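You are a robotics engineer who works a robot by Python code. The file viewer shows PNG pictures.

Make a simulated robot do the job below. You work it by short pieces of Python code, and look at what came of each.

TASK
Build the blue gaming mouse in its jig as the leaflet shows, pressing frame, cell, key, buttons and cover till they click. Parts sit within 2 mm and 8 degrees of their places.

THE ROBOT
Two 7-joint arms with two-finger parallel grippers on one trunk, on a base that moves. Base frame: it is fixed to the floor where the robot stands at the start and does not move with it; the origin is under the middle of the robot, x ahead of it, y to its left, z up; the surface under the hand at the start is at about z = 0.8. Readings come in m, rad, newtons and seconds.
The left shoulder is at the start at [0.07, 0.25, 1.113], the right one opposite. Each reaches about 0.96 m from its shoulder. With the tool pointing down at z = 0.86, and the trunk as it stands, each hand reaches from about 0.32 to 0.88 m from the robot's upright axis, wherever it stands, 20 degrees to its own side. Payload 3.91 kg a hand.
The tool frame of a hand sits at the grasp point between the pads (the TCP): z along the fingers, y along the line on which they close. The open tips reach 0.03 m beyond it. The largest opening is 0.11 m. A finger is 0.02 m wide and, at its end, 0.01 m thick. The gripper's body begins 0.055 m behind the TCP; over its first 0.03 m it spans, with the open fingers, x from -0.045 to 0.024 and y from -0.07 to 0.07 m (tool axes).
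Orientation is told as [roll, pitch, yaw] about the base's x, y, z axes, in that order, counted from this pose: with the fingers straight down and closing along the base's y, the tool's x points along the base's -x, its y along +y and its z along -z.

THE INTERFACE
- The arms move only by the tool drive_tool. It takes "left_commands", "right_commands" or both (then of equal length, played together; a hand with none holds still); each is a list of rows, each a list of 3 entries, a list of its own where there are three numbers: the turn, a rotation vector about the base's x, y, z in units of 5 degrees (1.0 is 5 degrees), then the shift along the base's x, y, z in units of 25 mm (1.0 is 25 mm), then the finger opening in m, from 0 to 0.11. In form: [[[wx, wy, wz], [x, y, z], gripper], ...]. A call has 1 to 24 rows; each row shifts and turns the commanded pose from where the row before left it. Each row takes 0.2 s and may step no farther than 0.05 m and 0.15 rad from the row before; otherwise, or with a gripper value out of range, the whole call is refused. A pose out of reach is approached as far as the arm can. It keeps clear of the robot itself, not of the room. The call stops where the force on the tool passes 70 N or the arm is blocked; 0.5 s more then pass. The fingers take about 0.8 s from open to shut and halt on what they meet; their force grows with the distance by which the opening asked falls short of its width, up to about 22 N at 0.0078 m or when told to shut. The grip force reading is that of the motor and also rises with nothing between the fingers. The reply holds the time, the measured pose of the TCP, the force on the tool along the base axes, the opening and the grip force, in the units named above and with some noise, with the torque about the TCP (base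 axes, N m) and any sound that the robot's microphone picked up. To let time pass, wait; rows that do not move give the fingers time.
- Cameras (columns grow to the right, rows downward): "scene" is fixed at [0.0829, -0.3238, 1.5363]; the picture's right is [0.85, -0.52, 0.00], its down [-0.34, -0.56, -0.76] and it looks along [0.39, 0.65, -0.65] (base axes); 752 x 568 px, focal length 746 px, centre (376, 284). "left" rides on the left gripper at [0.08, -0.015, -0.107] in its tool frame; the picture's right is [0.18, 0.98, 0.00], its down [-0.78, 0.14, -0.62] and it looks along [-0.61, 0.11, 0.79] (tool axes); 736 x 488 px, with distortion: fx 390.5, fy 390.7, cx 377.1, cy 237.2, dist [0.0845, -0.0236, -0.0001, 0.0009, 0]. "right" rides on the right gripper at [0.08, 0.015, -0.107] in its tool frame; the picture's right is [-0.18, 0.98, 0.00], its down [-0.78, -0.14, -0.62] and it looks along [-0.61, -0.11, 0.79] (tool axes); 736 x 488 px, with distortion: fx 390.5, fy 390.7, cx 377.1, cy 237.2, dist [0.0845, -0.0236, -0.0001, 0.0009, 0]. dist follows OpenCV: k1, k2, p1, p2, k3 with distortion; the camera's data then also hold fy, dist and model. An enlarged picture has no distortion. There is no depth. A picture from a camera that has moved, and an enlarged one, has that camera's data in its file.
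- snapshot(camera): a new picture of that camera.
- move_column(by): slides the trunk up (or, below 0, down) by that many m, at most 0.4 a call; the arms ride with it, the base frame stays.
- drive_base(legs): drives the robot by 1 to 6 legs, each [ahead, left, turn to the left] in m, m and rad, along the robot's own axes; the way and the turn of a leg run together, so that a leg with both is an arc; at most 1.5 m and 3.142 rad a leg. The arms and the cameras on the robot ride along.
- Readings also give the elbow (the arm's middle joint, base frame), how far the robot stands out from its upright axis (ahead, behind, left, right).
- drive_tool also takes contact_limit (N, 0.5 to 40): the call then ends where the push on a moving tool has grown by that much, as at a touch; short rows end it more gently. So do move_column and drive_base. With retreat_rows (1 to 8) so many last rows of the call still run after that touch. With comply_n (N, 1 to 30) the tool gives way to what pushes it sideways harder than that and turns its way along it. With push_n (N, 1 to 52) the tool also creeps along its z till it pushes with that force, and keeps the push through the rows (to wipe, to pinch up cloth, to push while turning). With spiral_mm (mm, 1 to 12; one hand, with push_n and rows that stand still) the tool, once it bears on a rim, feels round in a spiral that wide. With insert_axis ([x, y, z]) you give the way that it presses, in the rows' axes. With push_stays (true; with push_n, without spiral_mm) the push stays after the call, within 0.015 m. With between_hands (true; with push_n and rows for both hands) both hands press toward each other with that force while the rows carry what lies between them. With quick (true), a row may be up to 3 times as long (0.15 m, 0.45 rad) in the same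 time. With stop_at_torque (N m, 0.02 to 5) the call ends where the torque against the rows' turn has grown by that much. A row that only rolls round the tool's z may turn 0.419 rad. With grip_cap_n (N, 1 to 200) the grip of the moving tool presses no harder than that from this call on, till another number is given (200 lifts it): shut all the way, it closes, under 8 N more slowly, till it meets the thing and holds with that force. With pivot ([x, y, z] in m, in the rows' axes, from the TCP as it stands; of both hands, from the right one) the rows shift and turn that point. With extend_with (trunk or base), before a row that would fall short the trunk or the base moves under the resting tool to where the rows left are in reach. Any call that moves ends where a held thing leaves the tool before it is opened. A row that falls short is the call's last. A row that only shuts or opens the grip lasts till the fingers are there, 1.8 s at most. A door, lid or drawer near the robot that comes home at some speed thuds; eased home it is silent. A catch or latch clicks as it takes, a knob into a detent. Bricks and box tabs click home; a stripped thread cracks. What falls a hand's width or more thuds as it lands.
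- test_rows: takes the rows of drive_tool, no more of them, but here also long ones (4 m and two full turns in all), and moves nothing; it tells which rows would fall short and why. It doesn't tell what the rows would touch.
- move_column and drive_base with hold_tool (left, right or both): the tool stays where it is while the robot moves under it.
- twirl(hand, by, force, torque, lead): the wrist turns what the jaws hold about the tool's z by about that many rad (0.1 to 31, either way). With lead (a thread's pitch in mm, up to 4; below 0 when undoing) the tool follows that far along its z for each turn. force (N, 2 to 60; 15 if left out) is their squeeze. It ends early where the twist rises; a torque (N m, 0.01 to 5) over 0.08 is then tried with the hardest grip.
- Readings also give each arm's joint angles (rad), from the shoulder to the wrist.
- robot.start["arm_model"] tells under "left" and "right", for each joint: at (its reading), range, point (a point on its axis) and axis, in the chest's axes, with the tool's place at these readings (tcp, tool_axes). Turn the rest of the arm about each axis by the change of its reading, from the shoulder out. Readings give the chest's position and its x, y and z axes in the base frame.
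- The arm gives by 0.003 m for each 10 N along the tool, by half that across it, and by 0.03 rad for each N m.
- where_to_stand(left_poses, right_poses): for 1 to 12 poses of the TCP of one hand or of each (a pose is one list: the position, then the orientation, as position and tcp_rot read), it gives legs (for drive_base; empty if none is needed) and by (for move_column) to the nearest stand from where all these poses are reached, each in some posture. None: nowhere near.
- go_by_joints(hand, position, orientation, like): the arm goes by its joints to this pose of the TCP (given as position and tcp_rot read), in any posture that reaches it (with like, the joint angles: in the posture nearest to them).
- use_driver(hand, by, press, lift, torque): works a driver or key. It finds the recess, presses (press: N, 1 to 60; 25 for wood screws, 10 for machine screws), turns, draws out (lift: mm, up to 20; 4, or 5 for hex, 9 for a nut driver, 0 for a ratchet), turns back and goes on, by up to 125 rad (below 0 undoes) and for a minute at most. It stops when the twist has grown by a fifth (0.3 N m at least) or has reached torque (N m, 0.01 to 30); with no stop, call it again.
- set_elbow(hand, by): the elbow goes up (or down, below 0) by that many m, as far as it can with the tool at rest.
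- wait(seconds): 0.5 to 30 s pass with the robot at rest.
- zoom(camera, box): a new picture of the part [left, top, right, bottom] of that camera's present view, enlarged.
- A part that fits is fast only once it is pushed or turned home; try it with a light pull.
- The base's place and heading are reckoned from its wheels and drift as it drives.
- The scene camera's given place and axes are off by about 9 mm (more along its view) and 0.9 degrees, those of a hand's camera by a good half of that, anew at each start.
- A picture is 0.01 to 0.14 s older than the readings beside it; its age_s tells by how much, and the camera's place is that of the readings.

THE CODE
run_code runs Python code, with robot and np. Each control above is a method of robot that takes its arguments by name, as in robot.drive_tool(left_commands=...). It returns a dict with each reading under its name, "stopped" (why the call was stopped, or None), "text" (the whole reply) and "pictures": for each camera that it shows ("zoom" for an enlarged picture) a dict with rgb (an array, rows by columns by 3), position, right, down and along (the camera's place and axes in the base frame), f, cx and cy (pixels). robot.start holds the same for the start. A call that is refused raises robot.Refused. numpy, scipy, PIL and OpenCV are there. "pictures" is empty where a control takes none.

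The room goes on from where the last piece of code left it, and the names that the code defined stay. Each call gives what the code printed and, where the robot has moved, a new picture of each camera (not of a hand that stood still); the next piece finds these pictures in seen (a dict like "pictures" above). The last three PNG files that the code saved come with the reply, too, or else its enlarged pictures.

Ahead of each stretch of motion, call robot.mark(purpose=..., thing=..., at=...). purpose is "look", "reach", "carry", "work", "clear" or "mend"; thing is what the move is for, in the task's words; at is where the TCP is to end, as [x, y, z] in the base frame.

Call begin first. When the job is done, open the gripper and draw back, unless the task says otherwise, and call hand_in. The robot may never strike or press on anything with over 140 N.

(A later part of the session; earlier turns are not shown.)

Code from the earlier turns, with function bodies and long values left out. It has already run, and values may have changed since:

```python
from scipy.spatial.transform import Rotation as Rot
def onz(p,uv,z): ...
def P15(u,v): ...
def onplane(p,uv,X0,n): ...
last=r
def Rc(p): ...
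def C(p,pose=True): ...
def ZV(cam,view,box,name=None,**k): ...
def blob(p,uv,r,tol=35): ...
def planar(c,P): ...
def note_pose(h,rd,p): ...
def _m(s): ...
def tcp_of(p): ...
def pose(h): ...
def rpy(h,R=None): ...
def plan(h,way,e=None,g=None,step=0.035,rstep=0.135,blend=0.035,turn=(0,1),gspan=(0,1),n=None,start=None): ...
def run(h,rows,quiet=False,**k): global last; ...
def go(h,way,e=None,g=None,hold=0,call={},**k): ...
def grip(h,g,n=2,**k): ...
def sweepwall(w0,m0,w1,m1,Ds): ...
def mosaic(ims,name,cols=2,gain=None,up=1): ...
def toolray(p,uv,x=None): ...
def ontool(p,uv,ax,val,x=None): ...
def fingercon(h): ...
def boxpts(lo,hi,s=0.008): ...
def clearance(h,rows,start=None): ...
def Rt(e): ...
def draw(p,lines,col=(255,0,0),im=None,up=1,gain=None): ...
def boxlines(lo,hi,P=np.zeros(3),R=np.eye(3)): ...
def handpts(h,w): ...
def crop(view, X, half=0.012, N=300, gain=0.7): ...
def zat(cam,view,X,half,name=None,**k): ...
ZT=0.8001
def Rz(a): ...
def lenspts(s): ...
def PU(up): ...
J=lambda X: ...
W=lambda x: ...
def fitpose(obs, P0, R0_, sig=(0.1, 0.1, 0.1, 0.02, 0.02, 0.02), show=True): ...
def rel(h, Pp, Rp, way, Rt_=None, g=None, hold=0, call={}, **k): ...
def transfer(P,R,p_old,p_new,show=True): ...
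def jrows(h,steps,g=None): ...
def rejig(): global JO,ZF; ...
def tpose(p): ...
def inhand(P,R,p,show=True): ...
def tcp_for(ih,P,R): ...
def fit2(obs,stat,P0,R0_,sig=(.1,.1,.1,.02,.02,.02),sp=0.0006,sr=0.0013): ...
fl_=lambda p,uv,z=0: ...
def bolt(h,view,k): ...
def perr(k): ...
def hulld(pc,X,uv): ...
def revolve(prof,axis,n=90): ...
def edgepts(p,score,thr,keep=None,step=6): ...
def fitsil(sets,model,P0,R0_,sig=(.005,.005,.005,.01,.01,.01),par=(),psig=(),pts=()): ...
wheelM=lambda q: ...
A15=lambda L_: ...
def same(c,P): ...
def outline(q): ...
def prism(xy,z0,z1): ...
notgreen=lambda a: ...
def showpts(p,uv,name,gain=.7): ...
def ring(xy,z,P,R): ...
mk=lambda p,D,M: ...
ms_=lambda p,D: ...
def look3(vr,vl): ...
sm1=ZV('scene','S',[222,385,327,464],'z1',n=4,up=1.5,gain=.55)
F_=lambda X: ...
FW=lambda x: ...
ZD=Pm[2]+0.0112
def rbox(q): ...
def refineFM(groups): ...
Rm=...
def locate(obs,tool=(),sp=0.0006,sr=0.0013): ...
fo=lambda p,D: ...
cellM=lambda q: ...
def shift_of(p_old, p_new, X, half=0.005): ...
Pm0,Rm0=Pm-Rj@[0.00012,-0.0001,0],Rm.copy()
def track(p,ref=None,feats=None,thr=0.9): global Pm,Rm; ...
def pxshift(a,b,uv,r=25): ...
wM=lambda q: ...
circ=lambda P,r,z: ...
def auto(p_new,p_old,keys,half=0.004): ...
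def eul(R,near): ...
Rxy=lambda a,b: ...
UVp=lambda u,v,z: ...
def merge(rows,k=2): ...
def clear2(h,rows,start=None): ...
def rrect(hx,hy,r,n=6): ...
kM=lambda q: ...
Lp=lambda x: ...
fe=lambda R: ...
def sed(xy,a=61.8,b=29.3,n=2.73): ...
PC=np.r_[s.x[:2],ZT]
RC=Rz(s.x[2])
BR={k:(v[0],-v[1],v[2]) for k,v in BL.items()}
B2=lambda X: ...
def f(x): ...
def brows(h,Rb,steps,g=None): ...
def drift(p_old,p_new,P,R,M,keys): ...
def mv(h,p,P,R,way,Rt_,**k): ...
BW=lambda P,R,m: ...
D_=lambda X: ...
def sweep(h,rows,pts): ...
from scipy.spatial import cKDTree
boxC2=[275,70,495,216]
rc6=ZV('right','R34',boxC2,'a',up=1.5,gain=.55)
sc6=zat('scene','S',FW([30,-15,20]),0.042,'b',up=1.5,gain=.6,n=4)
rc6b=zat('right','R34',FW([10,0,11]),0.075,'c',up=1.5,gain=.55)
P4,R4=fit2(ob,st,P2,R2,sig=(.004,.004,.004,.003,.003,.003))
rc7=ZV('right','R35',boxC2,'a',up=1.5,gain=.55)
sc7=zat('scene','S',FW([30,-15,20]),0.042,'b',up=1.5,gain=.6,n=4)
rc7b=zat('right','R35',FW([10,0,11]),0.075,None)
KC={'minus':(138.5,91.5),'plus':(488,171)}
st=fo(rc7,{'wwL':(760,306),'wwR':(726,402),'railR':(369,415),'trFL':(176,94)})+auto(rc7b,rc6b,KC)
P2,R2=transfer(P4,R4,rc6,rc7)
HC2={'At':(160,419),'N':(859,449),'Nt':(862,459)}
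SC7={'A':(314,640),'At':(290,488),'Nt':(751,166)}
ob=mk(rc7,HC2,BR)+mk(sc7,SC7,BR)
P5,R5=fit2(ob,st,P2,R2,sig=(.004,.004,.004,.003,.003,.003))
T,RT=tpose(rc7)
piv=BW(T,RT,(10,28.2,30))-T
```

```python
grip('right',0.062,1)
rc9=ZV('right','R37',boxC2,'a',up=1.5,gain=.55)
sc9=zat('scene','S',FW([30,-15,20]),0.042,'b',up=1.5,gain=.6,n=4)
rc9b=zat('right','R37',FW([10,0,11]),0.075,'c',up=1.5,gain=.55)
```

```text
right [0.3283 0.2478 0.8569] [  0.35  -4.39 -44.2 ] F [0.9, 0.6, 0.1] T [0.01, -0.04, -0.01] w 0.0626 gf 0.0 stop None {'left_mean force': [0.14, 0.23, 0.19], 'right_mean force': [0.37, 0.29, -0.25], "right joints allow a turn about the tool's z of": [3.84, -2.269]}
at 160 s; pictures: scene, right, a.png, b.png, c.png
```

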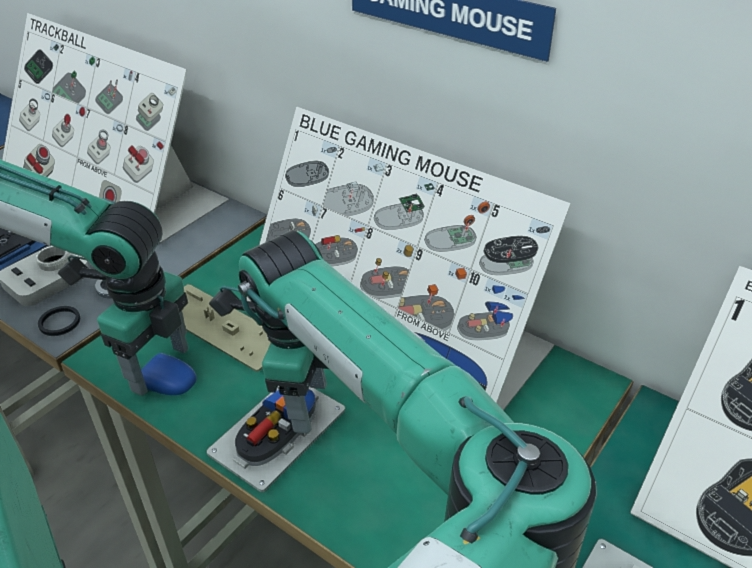

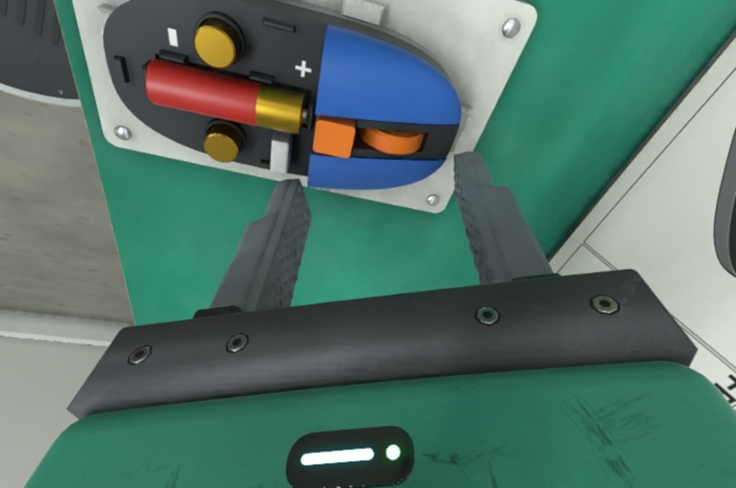

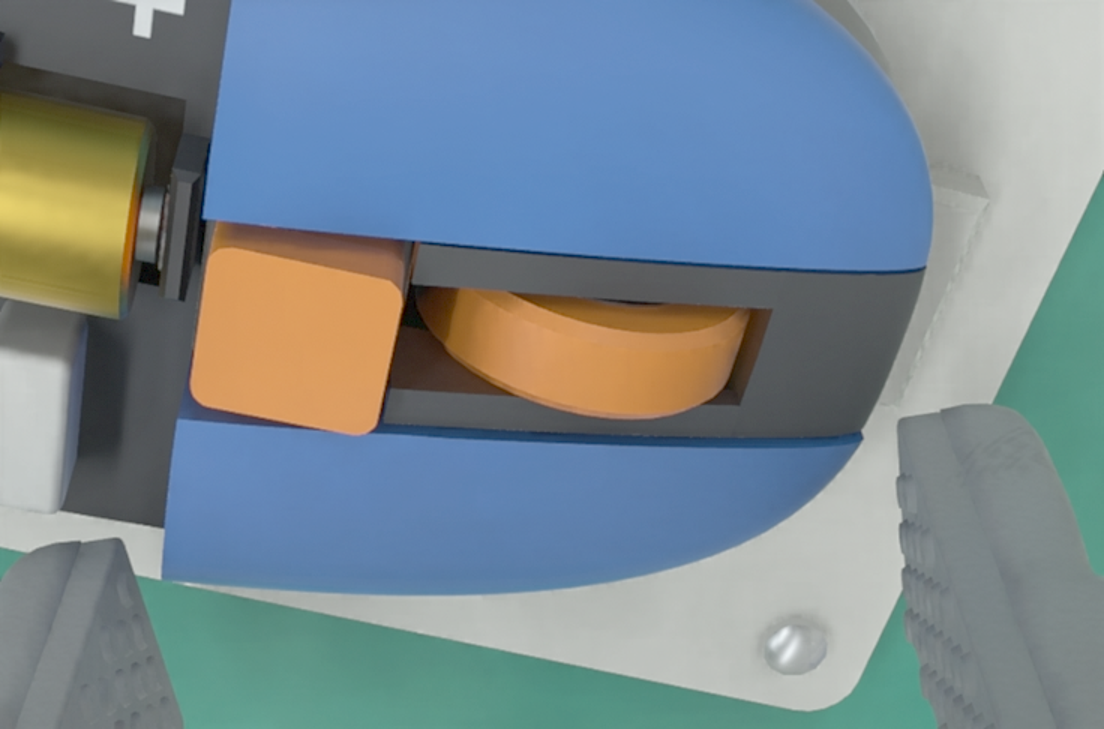

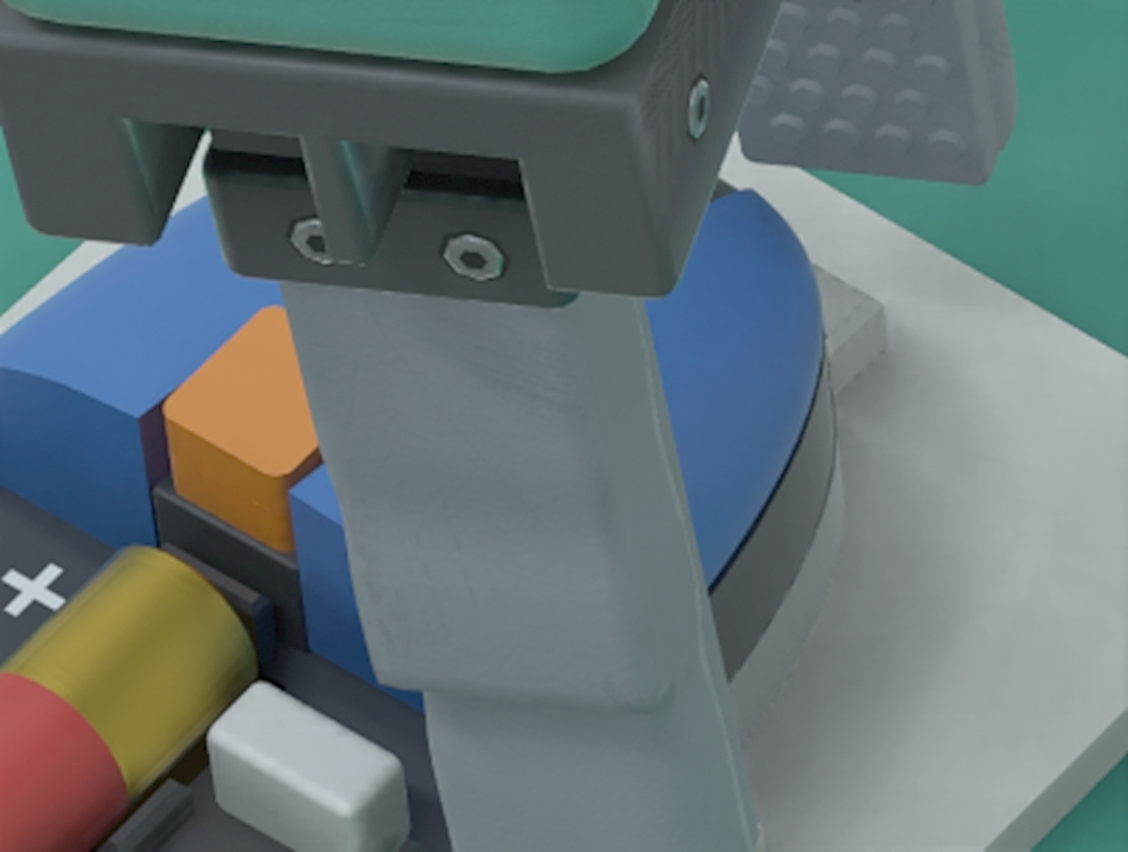

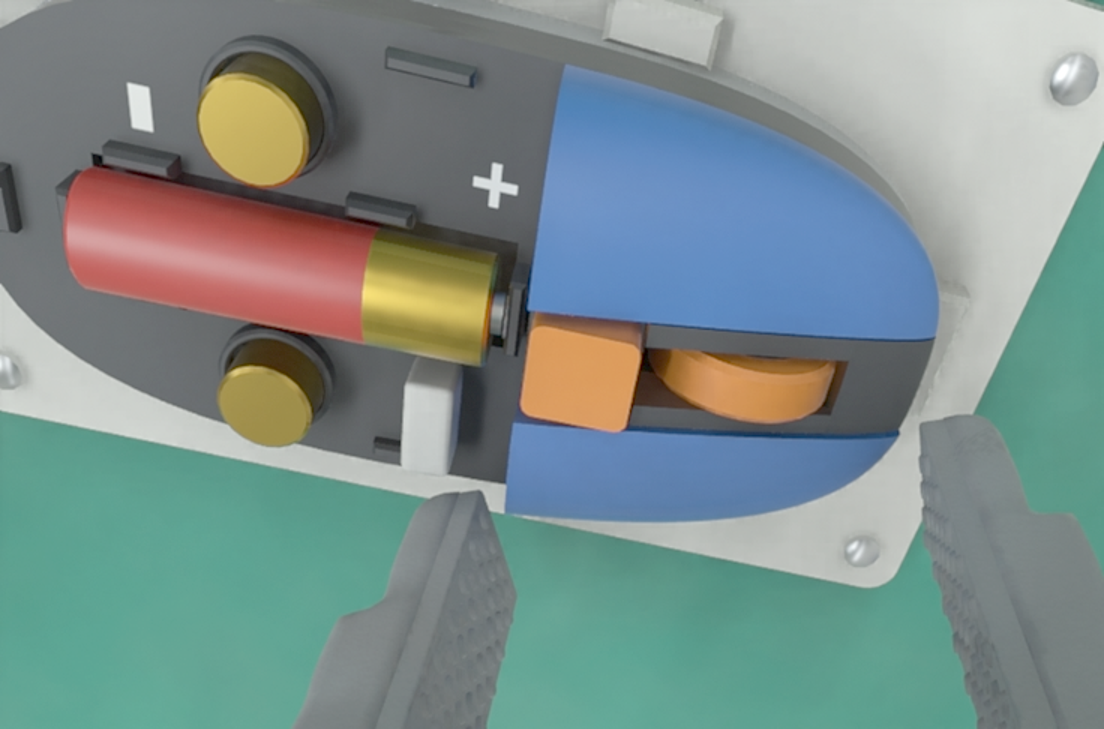

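```python
T,RT=pose('right');tp=FW([32.8,-22.2,28.5+30])
robot.mark(purpose='work',thing='right button',at=[float(v) for v in tp-[0,0,.004]])
rows=plan('right',[FW([35.5,-25,58]),tp+[0,0,.002]],-44.2,0.0626,turn=(0.35,1),blend=0.004,step=0.009)
print(len(rows));rows[-1][2]=0.04
rows+=brows('right',Rm,[(0,0,-1)],0.015)+brows('right',Rm,[(0,0,-1)],0.0)
run('right',rows)
a=ZV('right','R38',boxC2,'a',up=1.5,gain=.55)
b=zat('scene','S',FW([30,-15,20]),0.042,'b',up=1.5,gain=.6,n=4)
print(F_(pose('right')[0]))
```

```text
3
right [0.3257 0.2447 0.8721] [  0.16   0.18 -44.14] F [-0.5, -0.4, 0.2] T [-0.02, -0.04, 0.0] w 0.0477 gf 0.1 stop None {"right joints allow a turn about the tool's z of": [3.84, -2.269]}
[ 32.89 -23.35  58.61]
at 163 s; pictures: scene, right, a.png, b.png
```

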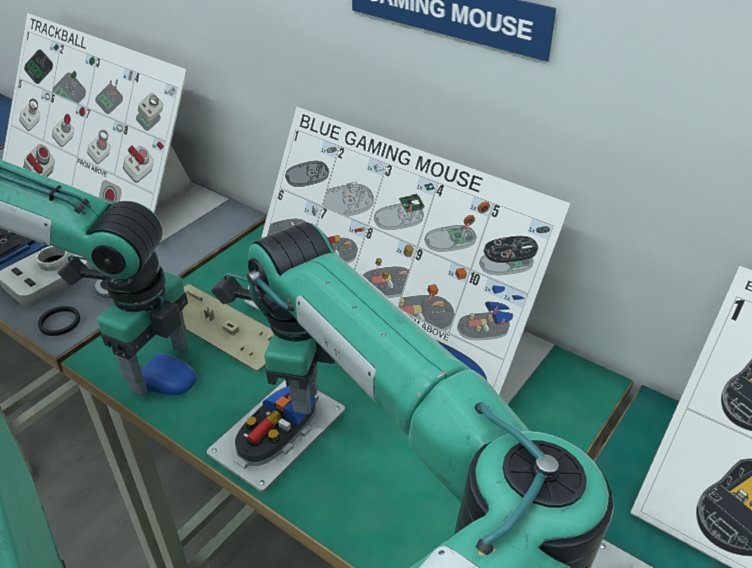

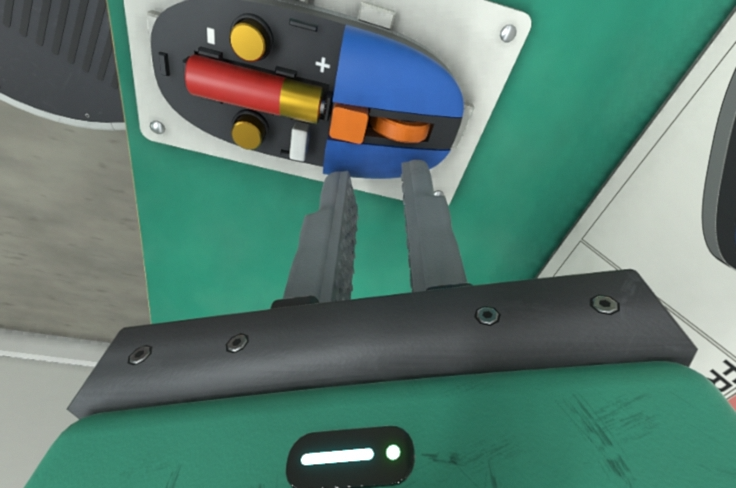

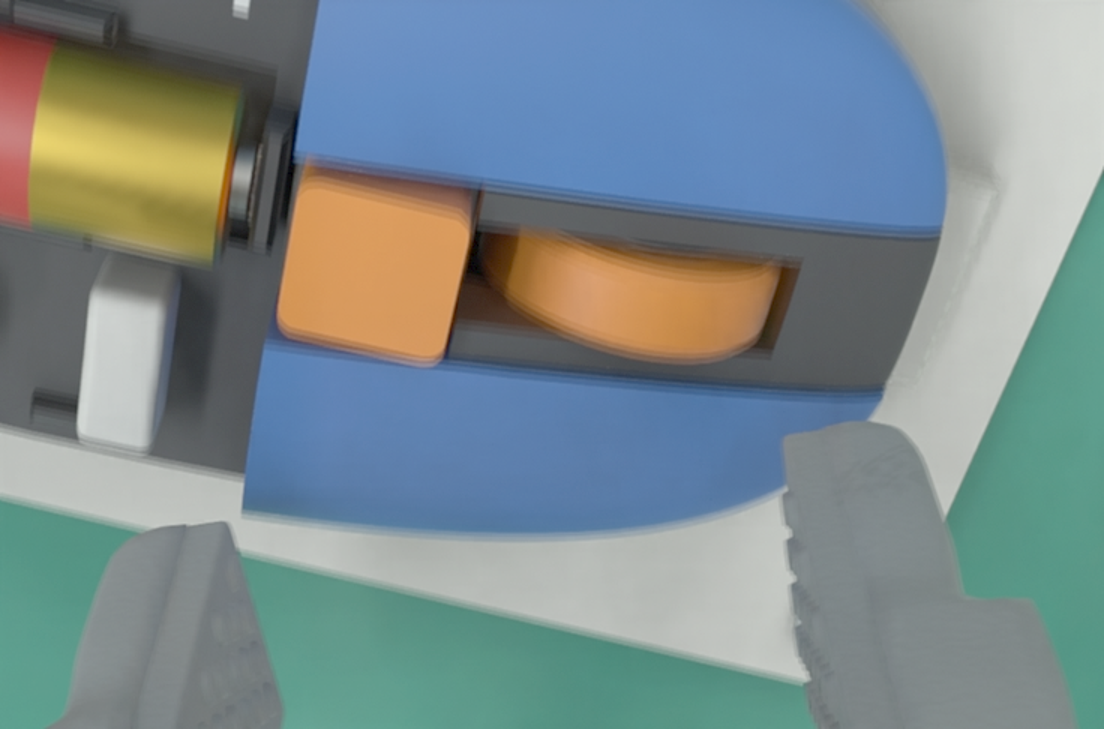

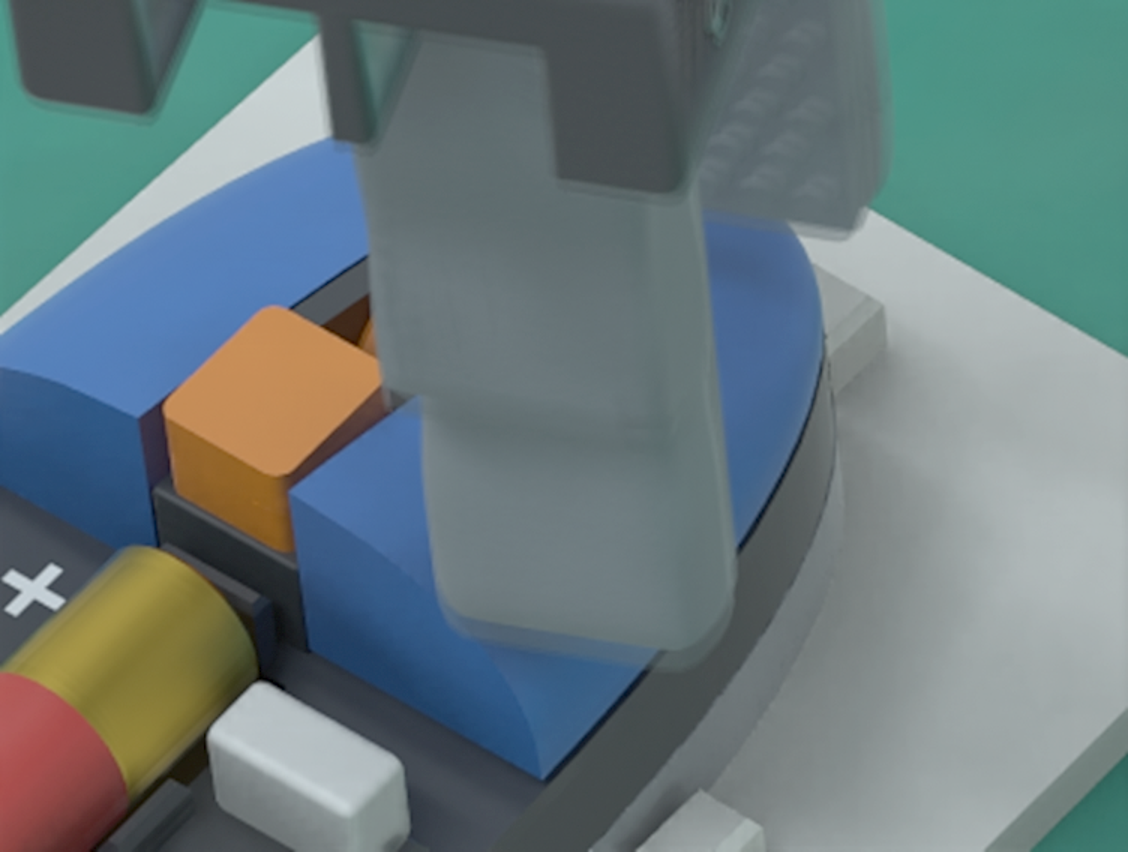

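```python
run('right',brows('right',Rm,[(0,0.8,-1)],0.0),grip_cap_n=200)
if last['right_gripper_width']<0.004:
    run('right',brows('right',Rm,[(0,0,-1.2)]+[(0,0,-1)]*5),contact_limit=6)
a=ZV('right','R39',boxC2,'a',up=1.5,gain=.55)
b=zat('scene','S',FW([30,-15,20]),0.042,'b',up=1.5,gain=.6,n=4)
print(F_(pose('right')[0]))
```

```text
right [0.3233 0.2472 0.8703] [ -0.1    0.28 -44.15] F [0.1, -0.4, -0.5] T [0.04, 0.02, 0.0] w 0.0 gf 0.0 stop None {"right joints allow a turn about the tool's z of": [3.84, -2.269]}
right [0.3248 0.246  0.8651] [ -0.09   0.33 -44.04] F [0.1, -0.3, 4.1] T [-0.03, 0.05, -0.03] w 0.0 gf 0.5 stop None {"right joints allow a turn about the tool's z of": [3.84, -2.269], 'heard': 'snap'}
[ 32.68 -23.26  51.73]
at 166 s; pictures: scene, right, a.png, b.png
```

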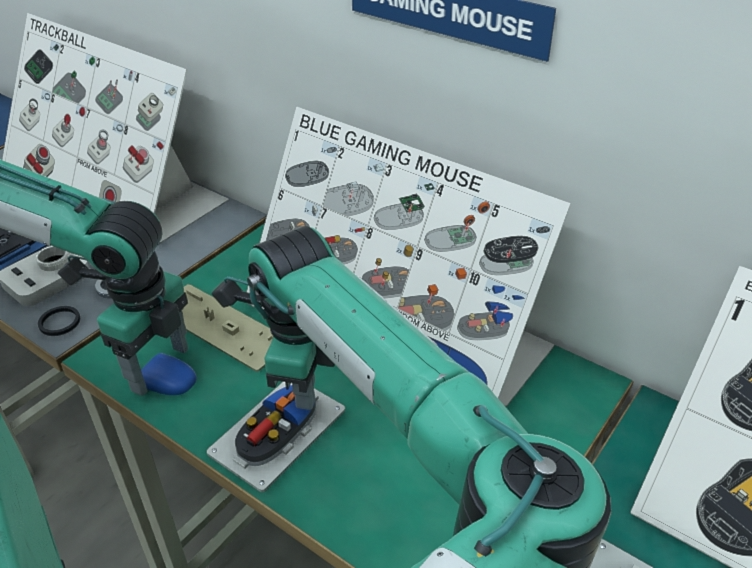

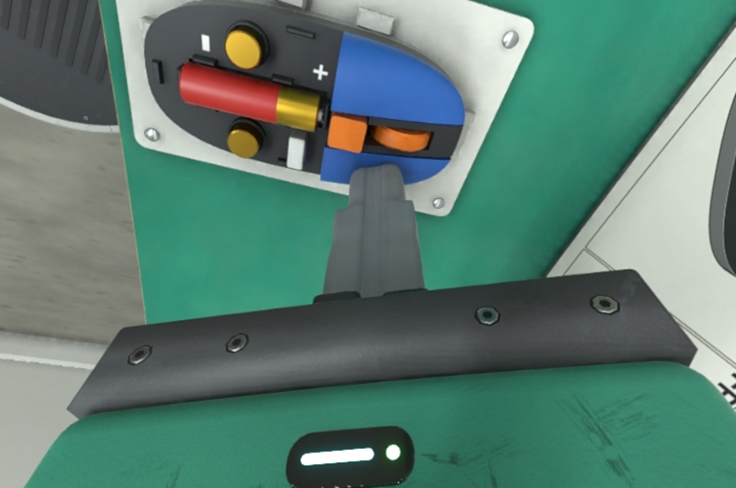

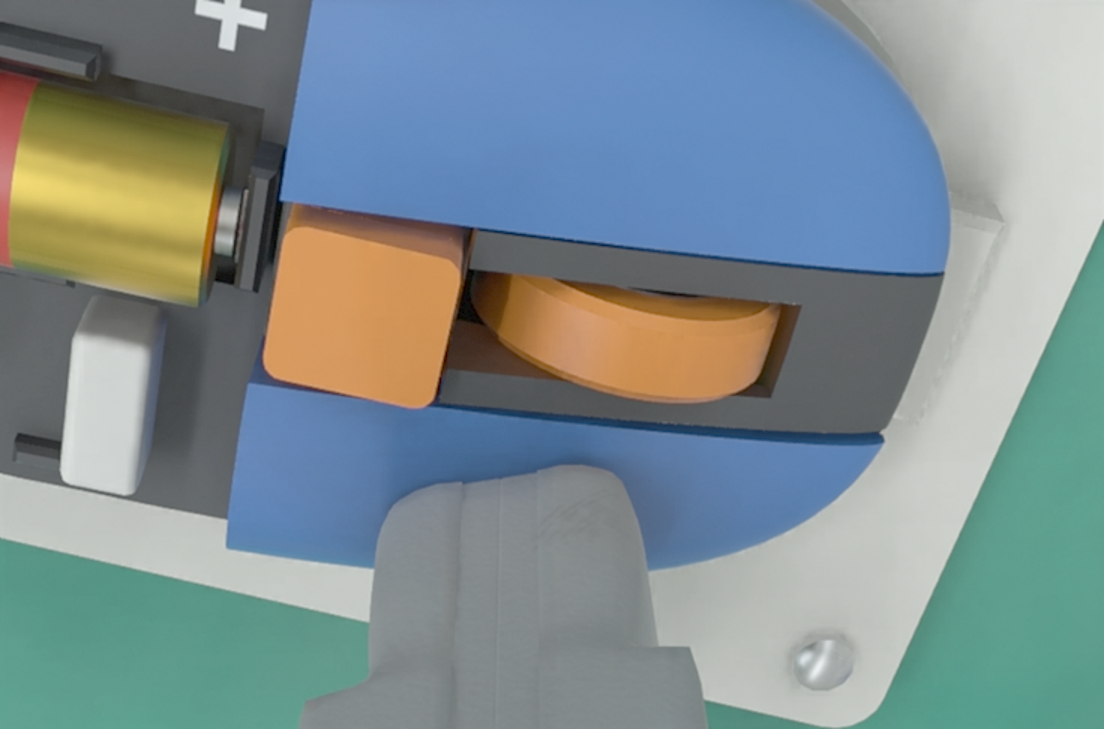

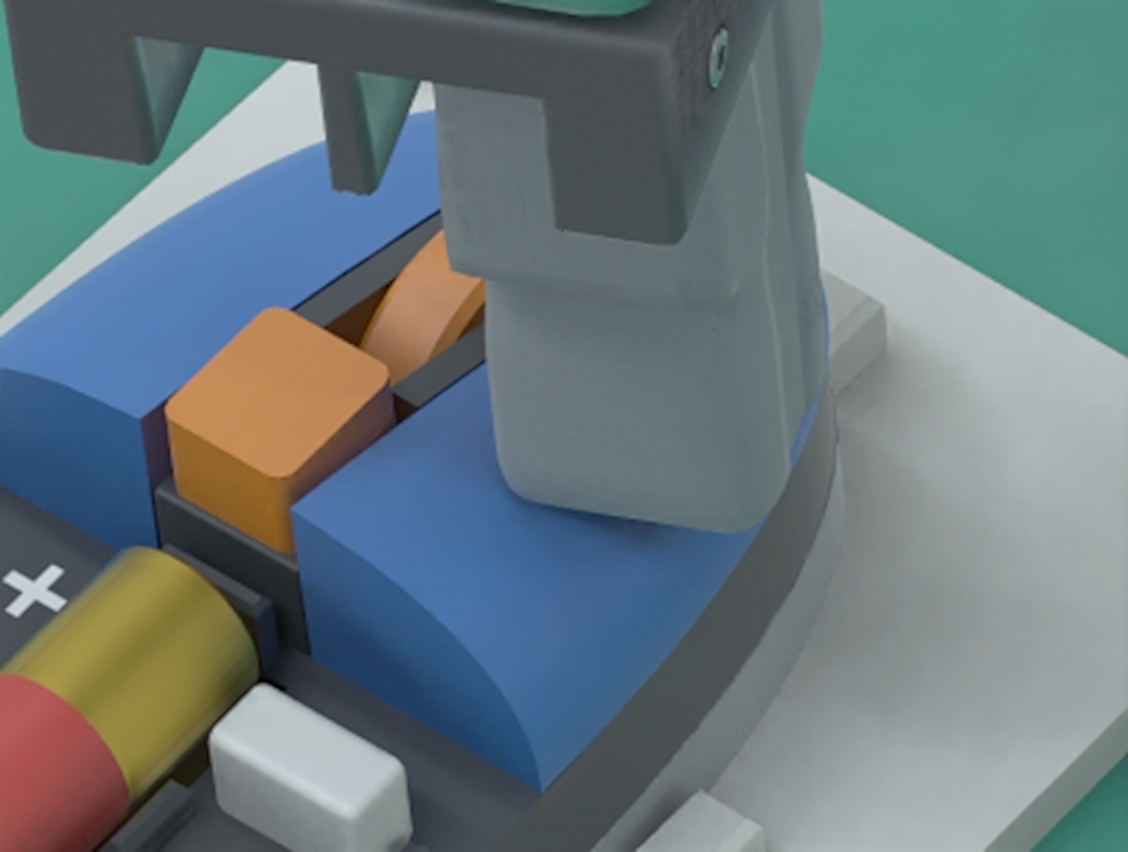

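```python
rp,sp_=a,b
T,RT=pose('right');park=UVp(0.38,-0.10,0.93)
robot.mark(purpose='clear',thing='right button',at=[float(v) for v in park])
way=[T+[0,0,0.04],park];rows=plan('right',way,None,0.06,gspan=(0.12,0.7),blend=0.02);print(clearance('right',rows),clear2('right',rows)[0])
go('right',way,None,0.06,gspan=(0.12,0.7),blend=0.02)
sm=ZV('scene','S',[222,385,327,464],'a',up=1.5,gain=.7,n=5)
FEAT4=[(-57.5,0,12.5),(1,16,11.2),(49,0,18),(-42,16,11.2)]
for x in FEAT4: print(x,shift_of(sm1,sm,Pm0+Rm0@np.array(x)/1000,0.004))
cv1=zat('left','L45',PC+RC@[-.02,0,.008],0.06,'b',up=1.5,gain=.7)
scv1=ZV('scene','S',[120,340,212,409],'c',up=1.5,gain=.7)
```

```text
[109.2 256.8  42.6] [215.7 -46.   25.  -60. ]
right [0.3914 0.0442 0.9302] [  0.25   0.06 -44.17] F [0.0, 0.5, 1.1] T [0.02, 0.04, -0.01] w 0.059 gf 0.1 stop None {"right joints allow a turn about the tool's z of": [3.84, -2.094]}
(-57.5, 0, 12.5) (array([-0.04, -1.36]), np.float32(0.98464787))
(1, 16, 11.2) (array([-0.36, -0.04]), np.float32(0.99581116))
(49, 0, 18) (array([0.12, 0.88]), np.float32(0.989495))
(-42, 16, 11.2) (array([-0.34, -1.02]), np.float32(0.99678826))
at 168 s; pictures: scene, right, a.png, b.png, c.png
```

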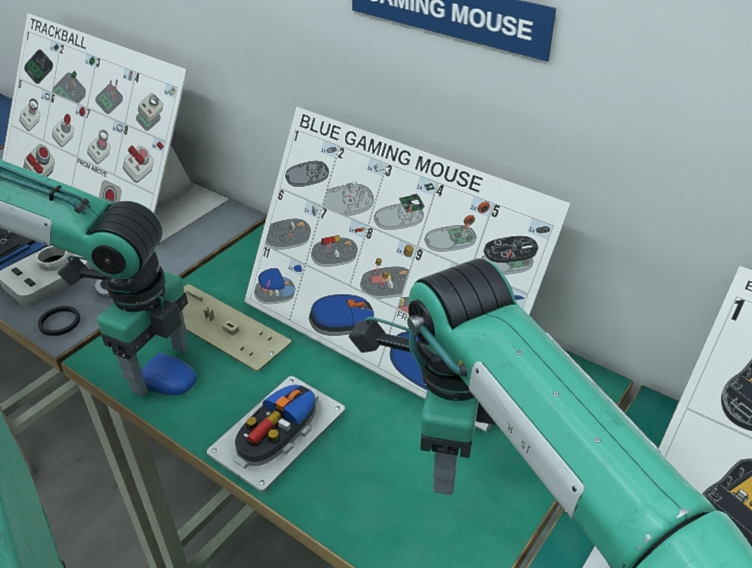

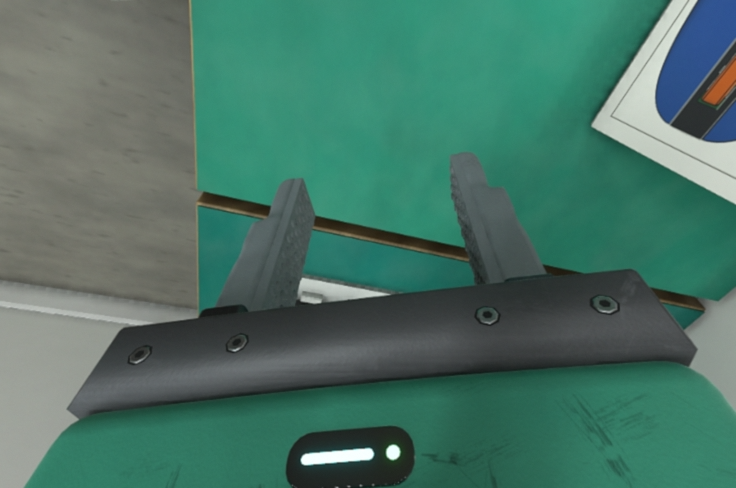

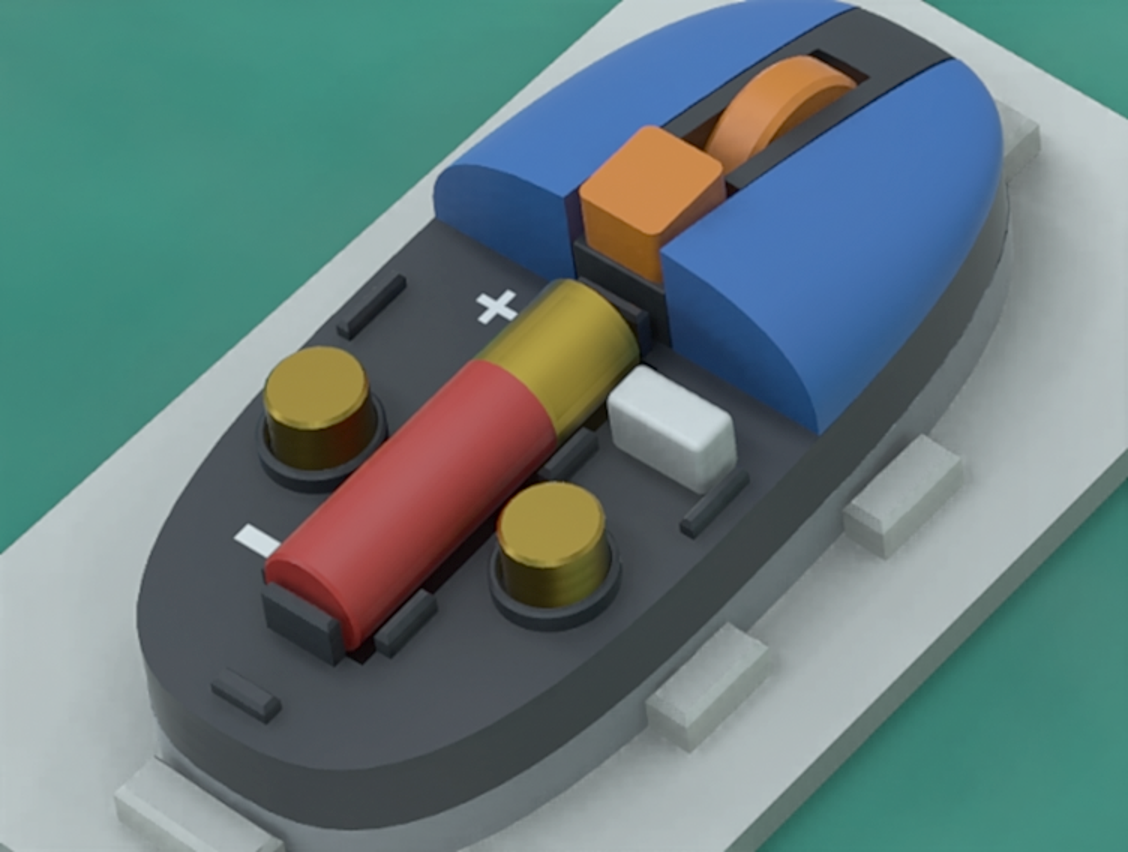

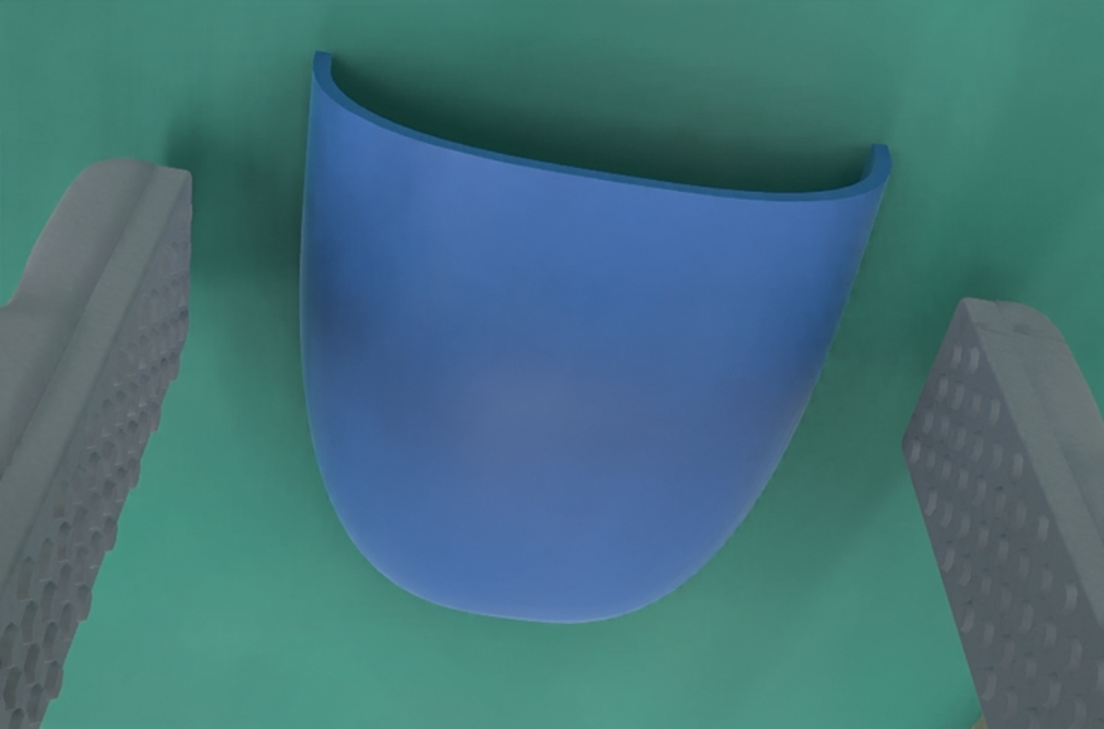

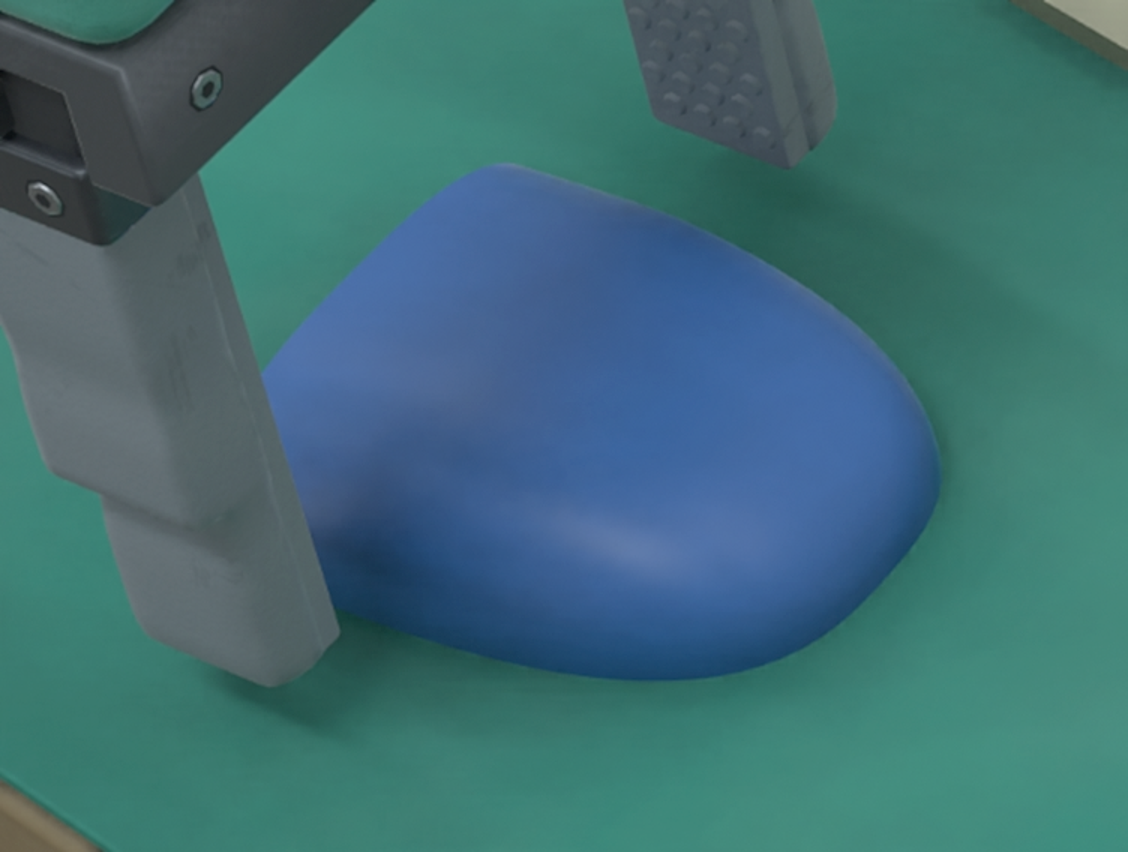

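```python
track(sm,feats=FEAT4)
print('right button A,B,At',F_(onz(C(sm),P15(672,346),ZD)),F_(onz(C(sm),P15(819,435),ZD)),F_(onz(C(sm),P15(661,249),ZD+.0174)),'left',F_(onz(C(sm),P15(438,219),ZD)),F_(onz(C(sm),P15(563,198),ZD+.0174)))
CV={'L':(7.0,29.2,0),'R':(7.0,-29.2,0)}
locate([(cv1,P15(315,50),BW(PC,RC,CV['L']))],tool=[(scv1,P15(791,169),(-9.7,39.4,29.6)),(scv1,P15(653,116),(9.7,39.4,29.6)),(scv1,P15(341,634),(-9.7,-39.4,29.6))])
CC=lambda X:np.round((X-PC)@RC*1000,2)
print([CC(onz(C(cv1),P15(*x),ZT)) for x in[(315,50),(331,53),(872,143),(887,146)]])
print('arch',[CC(onplane(C(cv1),P15(*x),BW(PC,RC,(7,0,0)),RC[:,0])) for x in[(335,102),(400,135),(500,162),(600,180),(700,193),(800,201),(860,195)]])
T,RT=tpose(cv1);print(CC(T),Rot.from_matrix(RC.T@RT@Rt(180).T).as_euler('xyz',degrees=True))
print('tabs',[F_(onz(C(sm),P15(*x),ZD)) for x in[(694,537),(749,489),(267,724),(213,695)]])
```

```text
mouse [-17.29  -0.46   6.4 ] 2.08 n 4 res 0.11
right button A,B,At [ 8.11 -6.56 11.16] [  7.51 -29.06  11.15] [ 8.06 -6.98 28.56] left [ 7.38 28.8  11.18] [ 7.58  7.36 28.57]
L45 [-0.1  -0.13 -0.66 -0.36  0.4  -0.45] res [0.11 0.52 0.59 0.14]
[array([ 7.08, 29.27,  0.  ]), array([ 7.06, 27.68,  0.  ]), array([  7.32, -28.15,   0.  ]), array([  7.27, -29.78,   0.  ])]
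arch [array([ 7.  , 25.91, 10.58]), array([ 7.  , 19.37, 15.09]), array([ 7.  , 10.01, 17.16]), array([ 7.  ,  0.72, 17.46]), array([ 7.  , -8.75, 16.77]), array([  7.  , -18.58,  15.04]), array([  7.  , -25.02,  11.69])]
[-12.37  -0.03  40.99] [ 0.1644  0.2325 -0.2418]
tabs [array([-11.93, -26.66,  11.17]), array([ -3.08, -27.42,  11.16]), array([-58.76,  -4.19,  11.22]), array([-59.19,   3.49,  11.23])]
at 168 s; pictures: none, as the robot has not moved
```

```python
T,RT=pose('left')
robot.mark(purpose='reach',thing='cover',at=[float(v) for v in T-[0,0,.0095]])
run('left',brows('left',RC,[(0.5,-0.15,-6,-0.15,-0.2,0.3),(0.2,0,-3.5)],0.068))
grip('left',0.0,1,grip_cap_n=200)
boxV=[265,105,525,305]
cv2_=ZV('left','L46',boxV,'a',up=1.5,gain=.7)
scv2=ZV('scene','S',[120,340,212,409],'b',up=1.5,gain=.7)
```

```text
left [0.1947 0.4278 0.8312] [  0.03  -0.06 -58.23] F [-0.9, -0.5, 0.2] T [-0.01, -0.01, 0.01] w 0.0686 gf 0.0 stop None {"left joints allow a turn about the tool's z of": [2.618, -3.142]}
left [0.1941 0.4279 0.8312] [  0.03  -0.02 -58.22] F [-0.4, -0.2, 0.4] T [0.0, 0.0, -0.02] w 0.0579 gf 22.2 stop None {'left_mean force': [-0.06, 0.27, 0.35], 'right_mean force': [-0.15, -0.03, 0.06], "left joints allow a turn about the tool's z of": [2.618, -3.142]}
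at 170 s; pictures: scene, left, a.png, b.png
```

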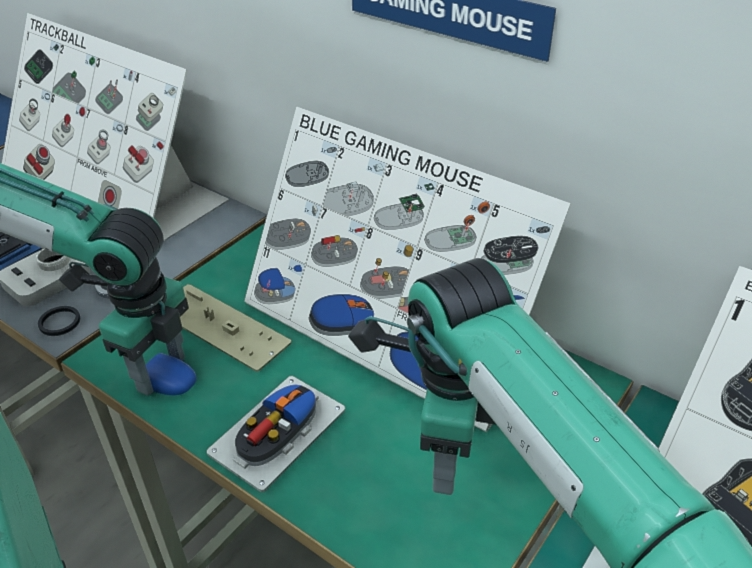

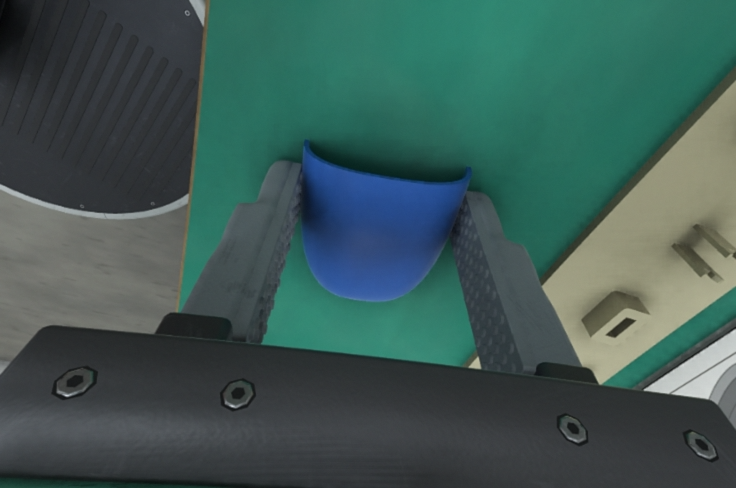

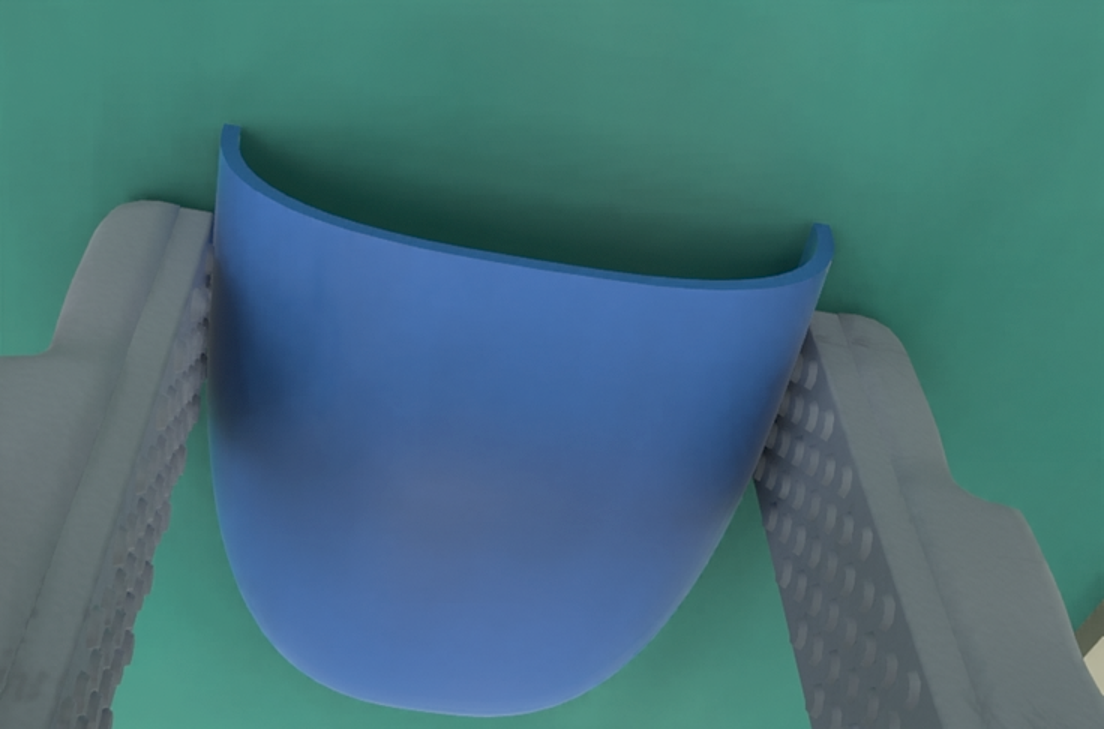

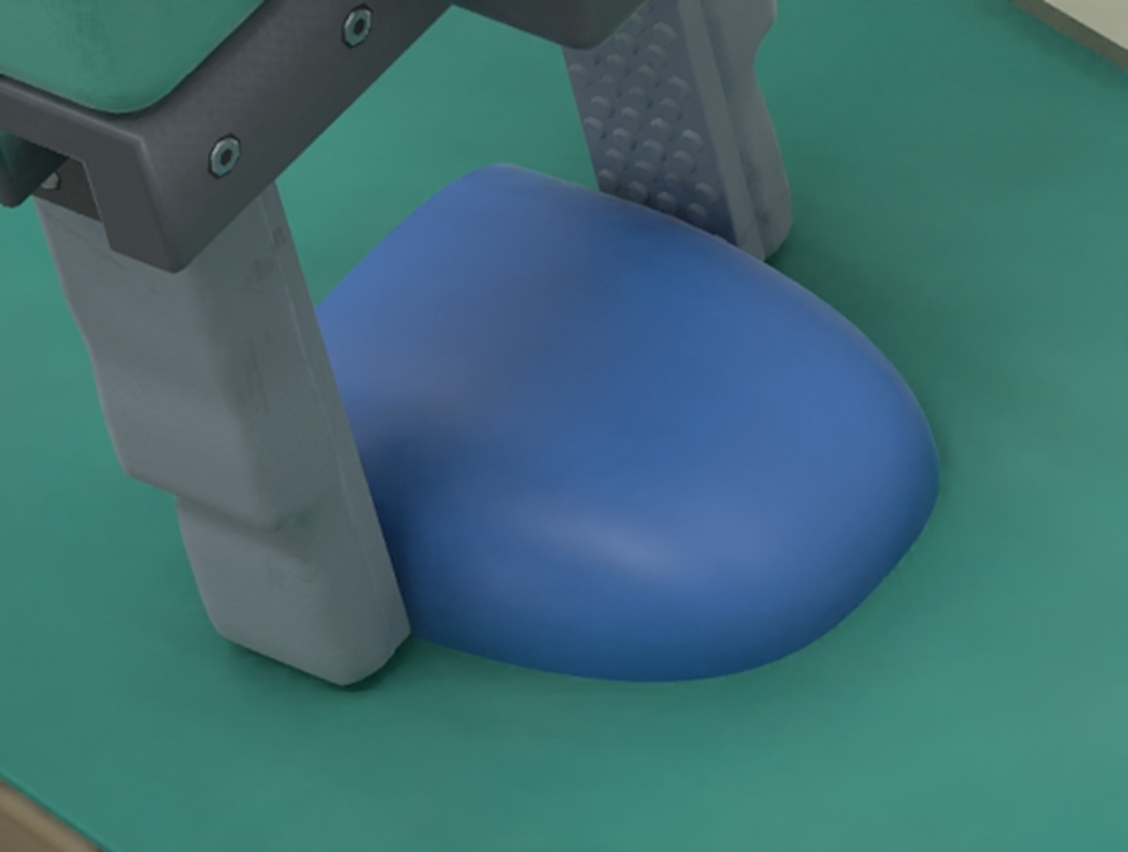

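```python
CV={'L':(7.05,29.25,0),'R':(7.05,-29.25,0)}
Pv,Rv=fit2(mk(cv2_,{'L':(223,123),'R':(829,225)},CV),[],PC,RC,sig=(.0005,.0005,.003,.0001,.0001,.0001))
ihv=inhand(Pv,Rv,cv2_)
tg,Rh=tcp_for(ihv,FW([-0.5,0,11.2+13]),Rm);eV=eul(Rh,-157);T,RT=pose('left')
way=[T+[0,0,0.06],tg+[0,0,0.022],tg];kw=dict(turn=(0.1,0.82),blend=0.025)
rows=plan('left',way,eV,**kw);c1=clearance('left',rows);TR,RR=pose('right')
dl=cKDTree(TR+handpts('right',.06)@RR.T).query(sweep('left',rows,handpts('left',.06)))[0].min();print(len(rows),eV,c1,dl)
assert c1[0]>20 and dl>0.03
robot.mark(purpose='carry',thing='cover',at=[float(v) for v in tg-[0,0,.013]])
go('left',way,eV,**kw)
cv3=ZV('left','L47',boxV,'a',up=1.5,gain=.6)
scv3=ZV('scene','S',[222,392,327,471],'b',up=1.5,gain=.65,n=5)
boxV2=[275,40,525,206]
cv3b=ZV('left','L47',boxV2,'c',up=1.5,gain=.6)
```

```text
fit J [-41.56 205.11  -6.78] rpy [  0.    -0.   100.67] res [0.1  0.09] {'L46': array([-0.7,  0.2,  0.3,  0.5,  0.7,  1.5])}
in hand [12.17 -0.11 30.42] [   0.06   -0.05 -179.98]
16 [   0.083   -0.003 -156.823] [120.4 254.    9.6] 0.07107650075445768
left [0.2741 0.2498 0.8671] [   0.16    0.07 -157.  ] F [-0.4, -0.3, -0.6] T [-0.03, -0.01, -0.04] w 0.0579 gf 21.8 stop None {"left joints allow a turn about the tool's z of": [1.396, -4.538]}
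at 174 s; pictures: scene, left, a.png, b.png, c.png
```

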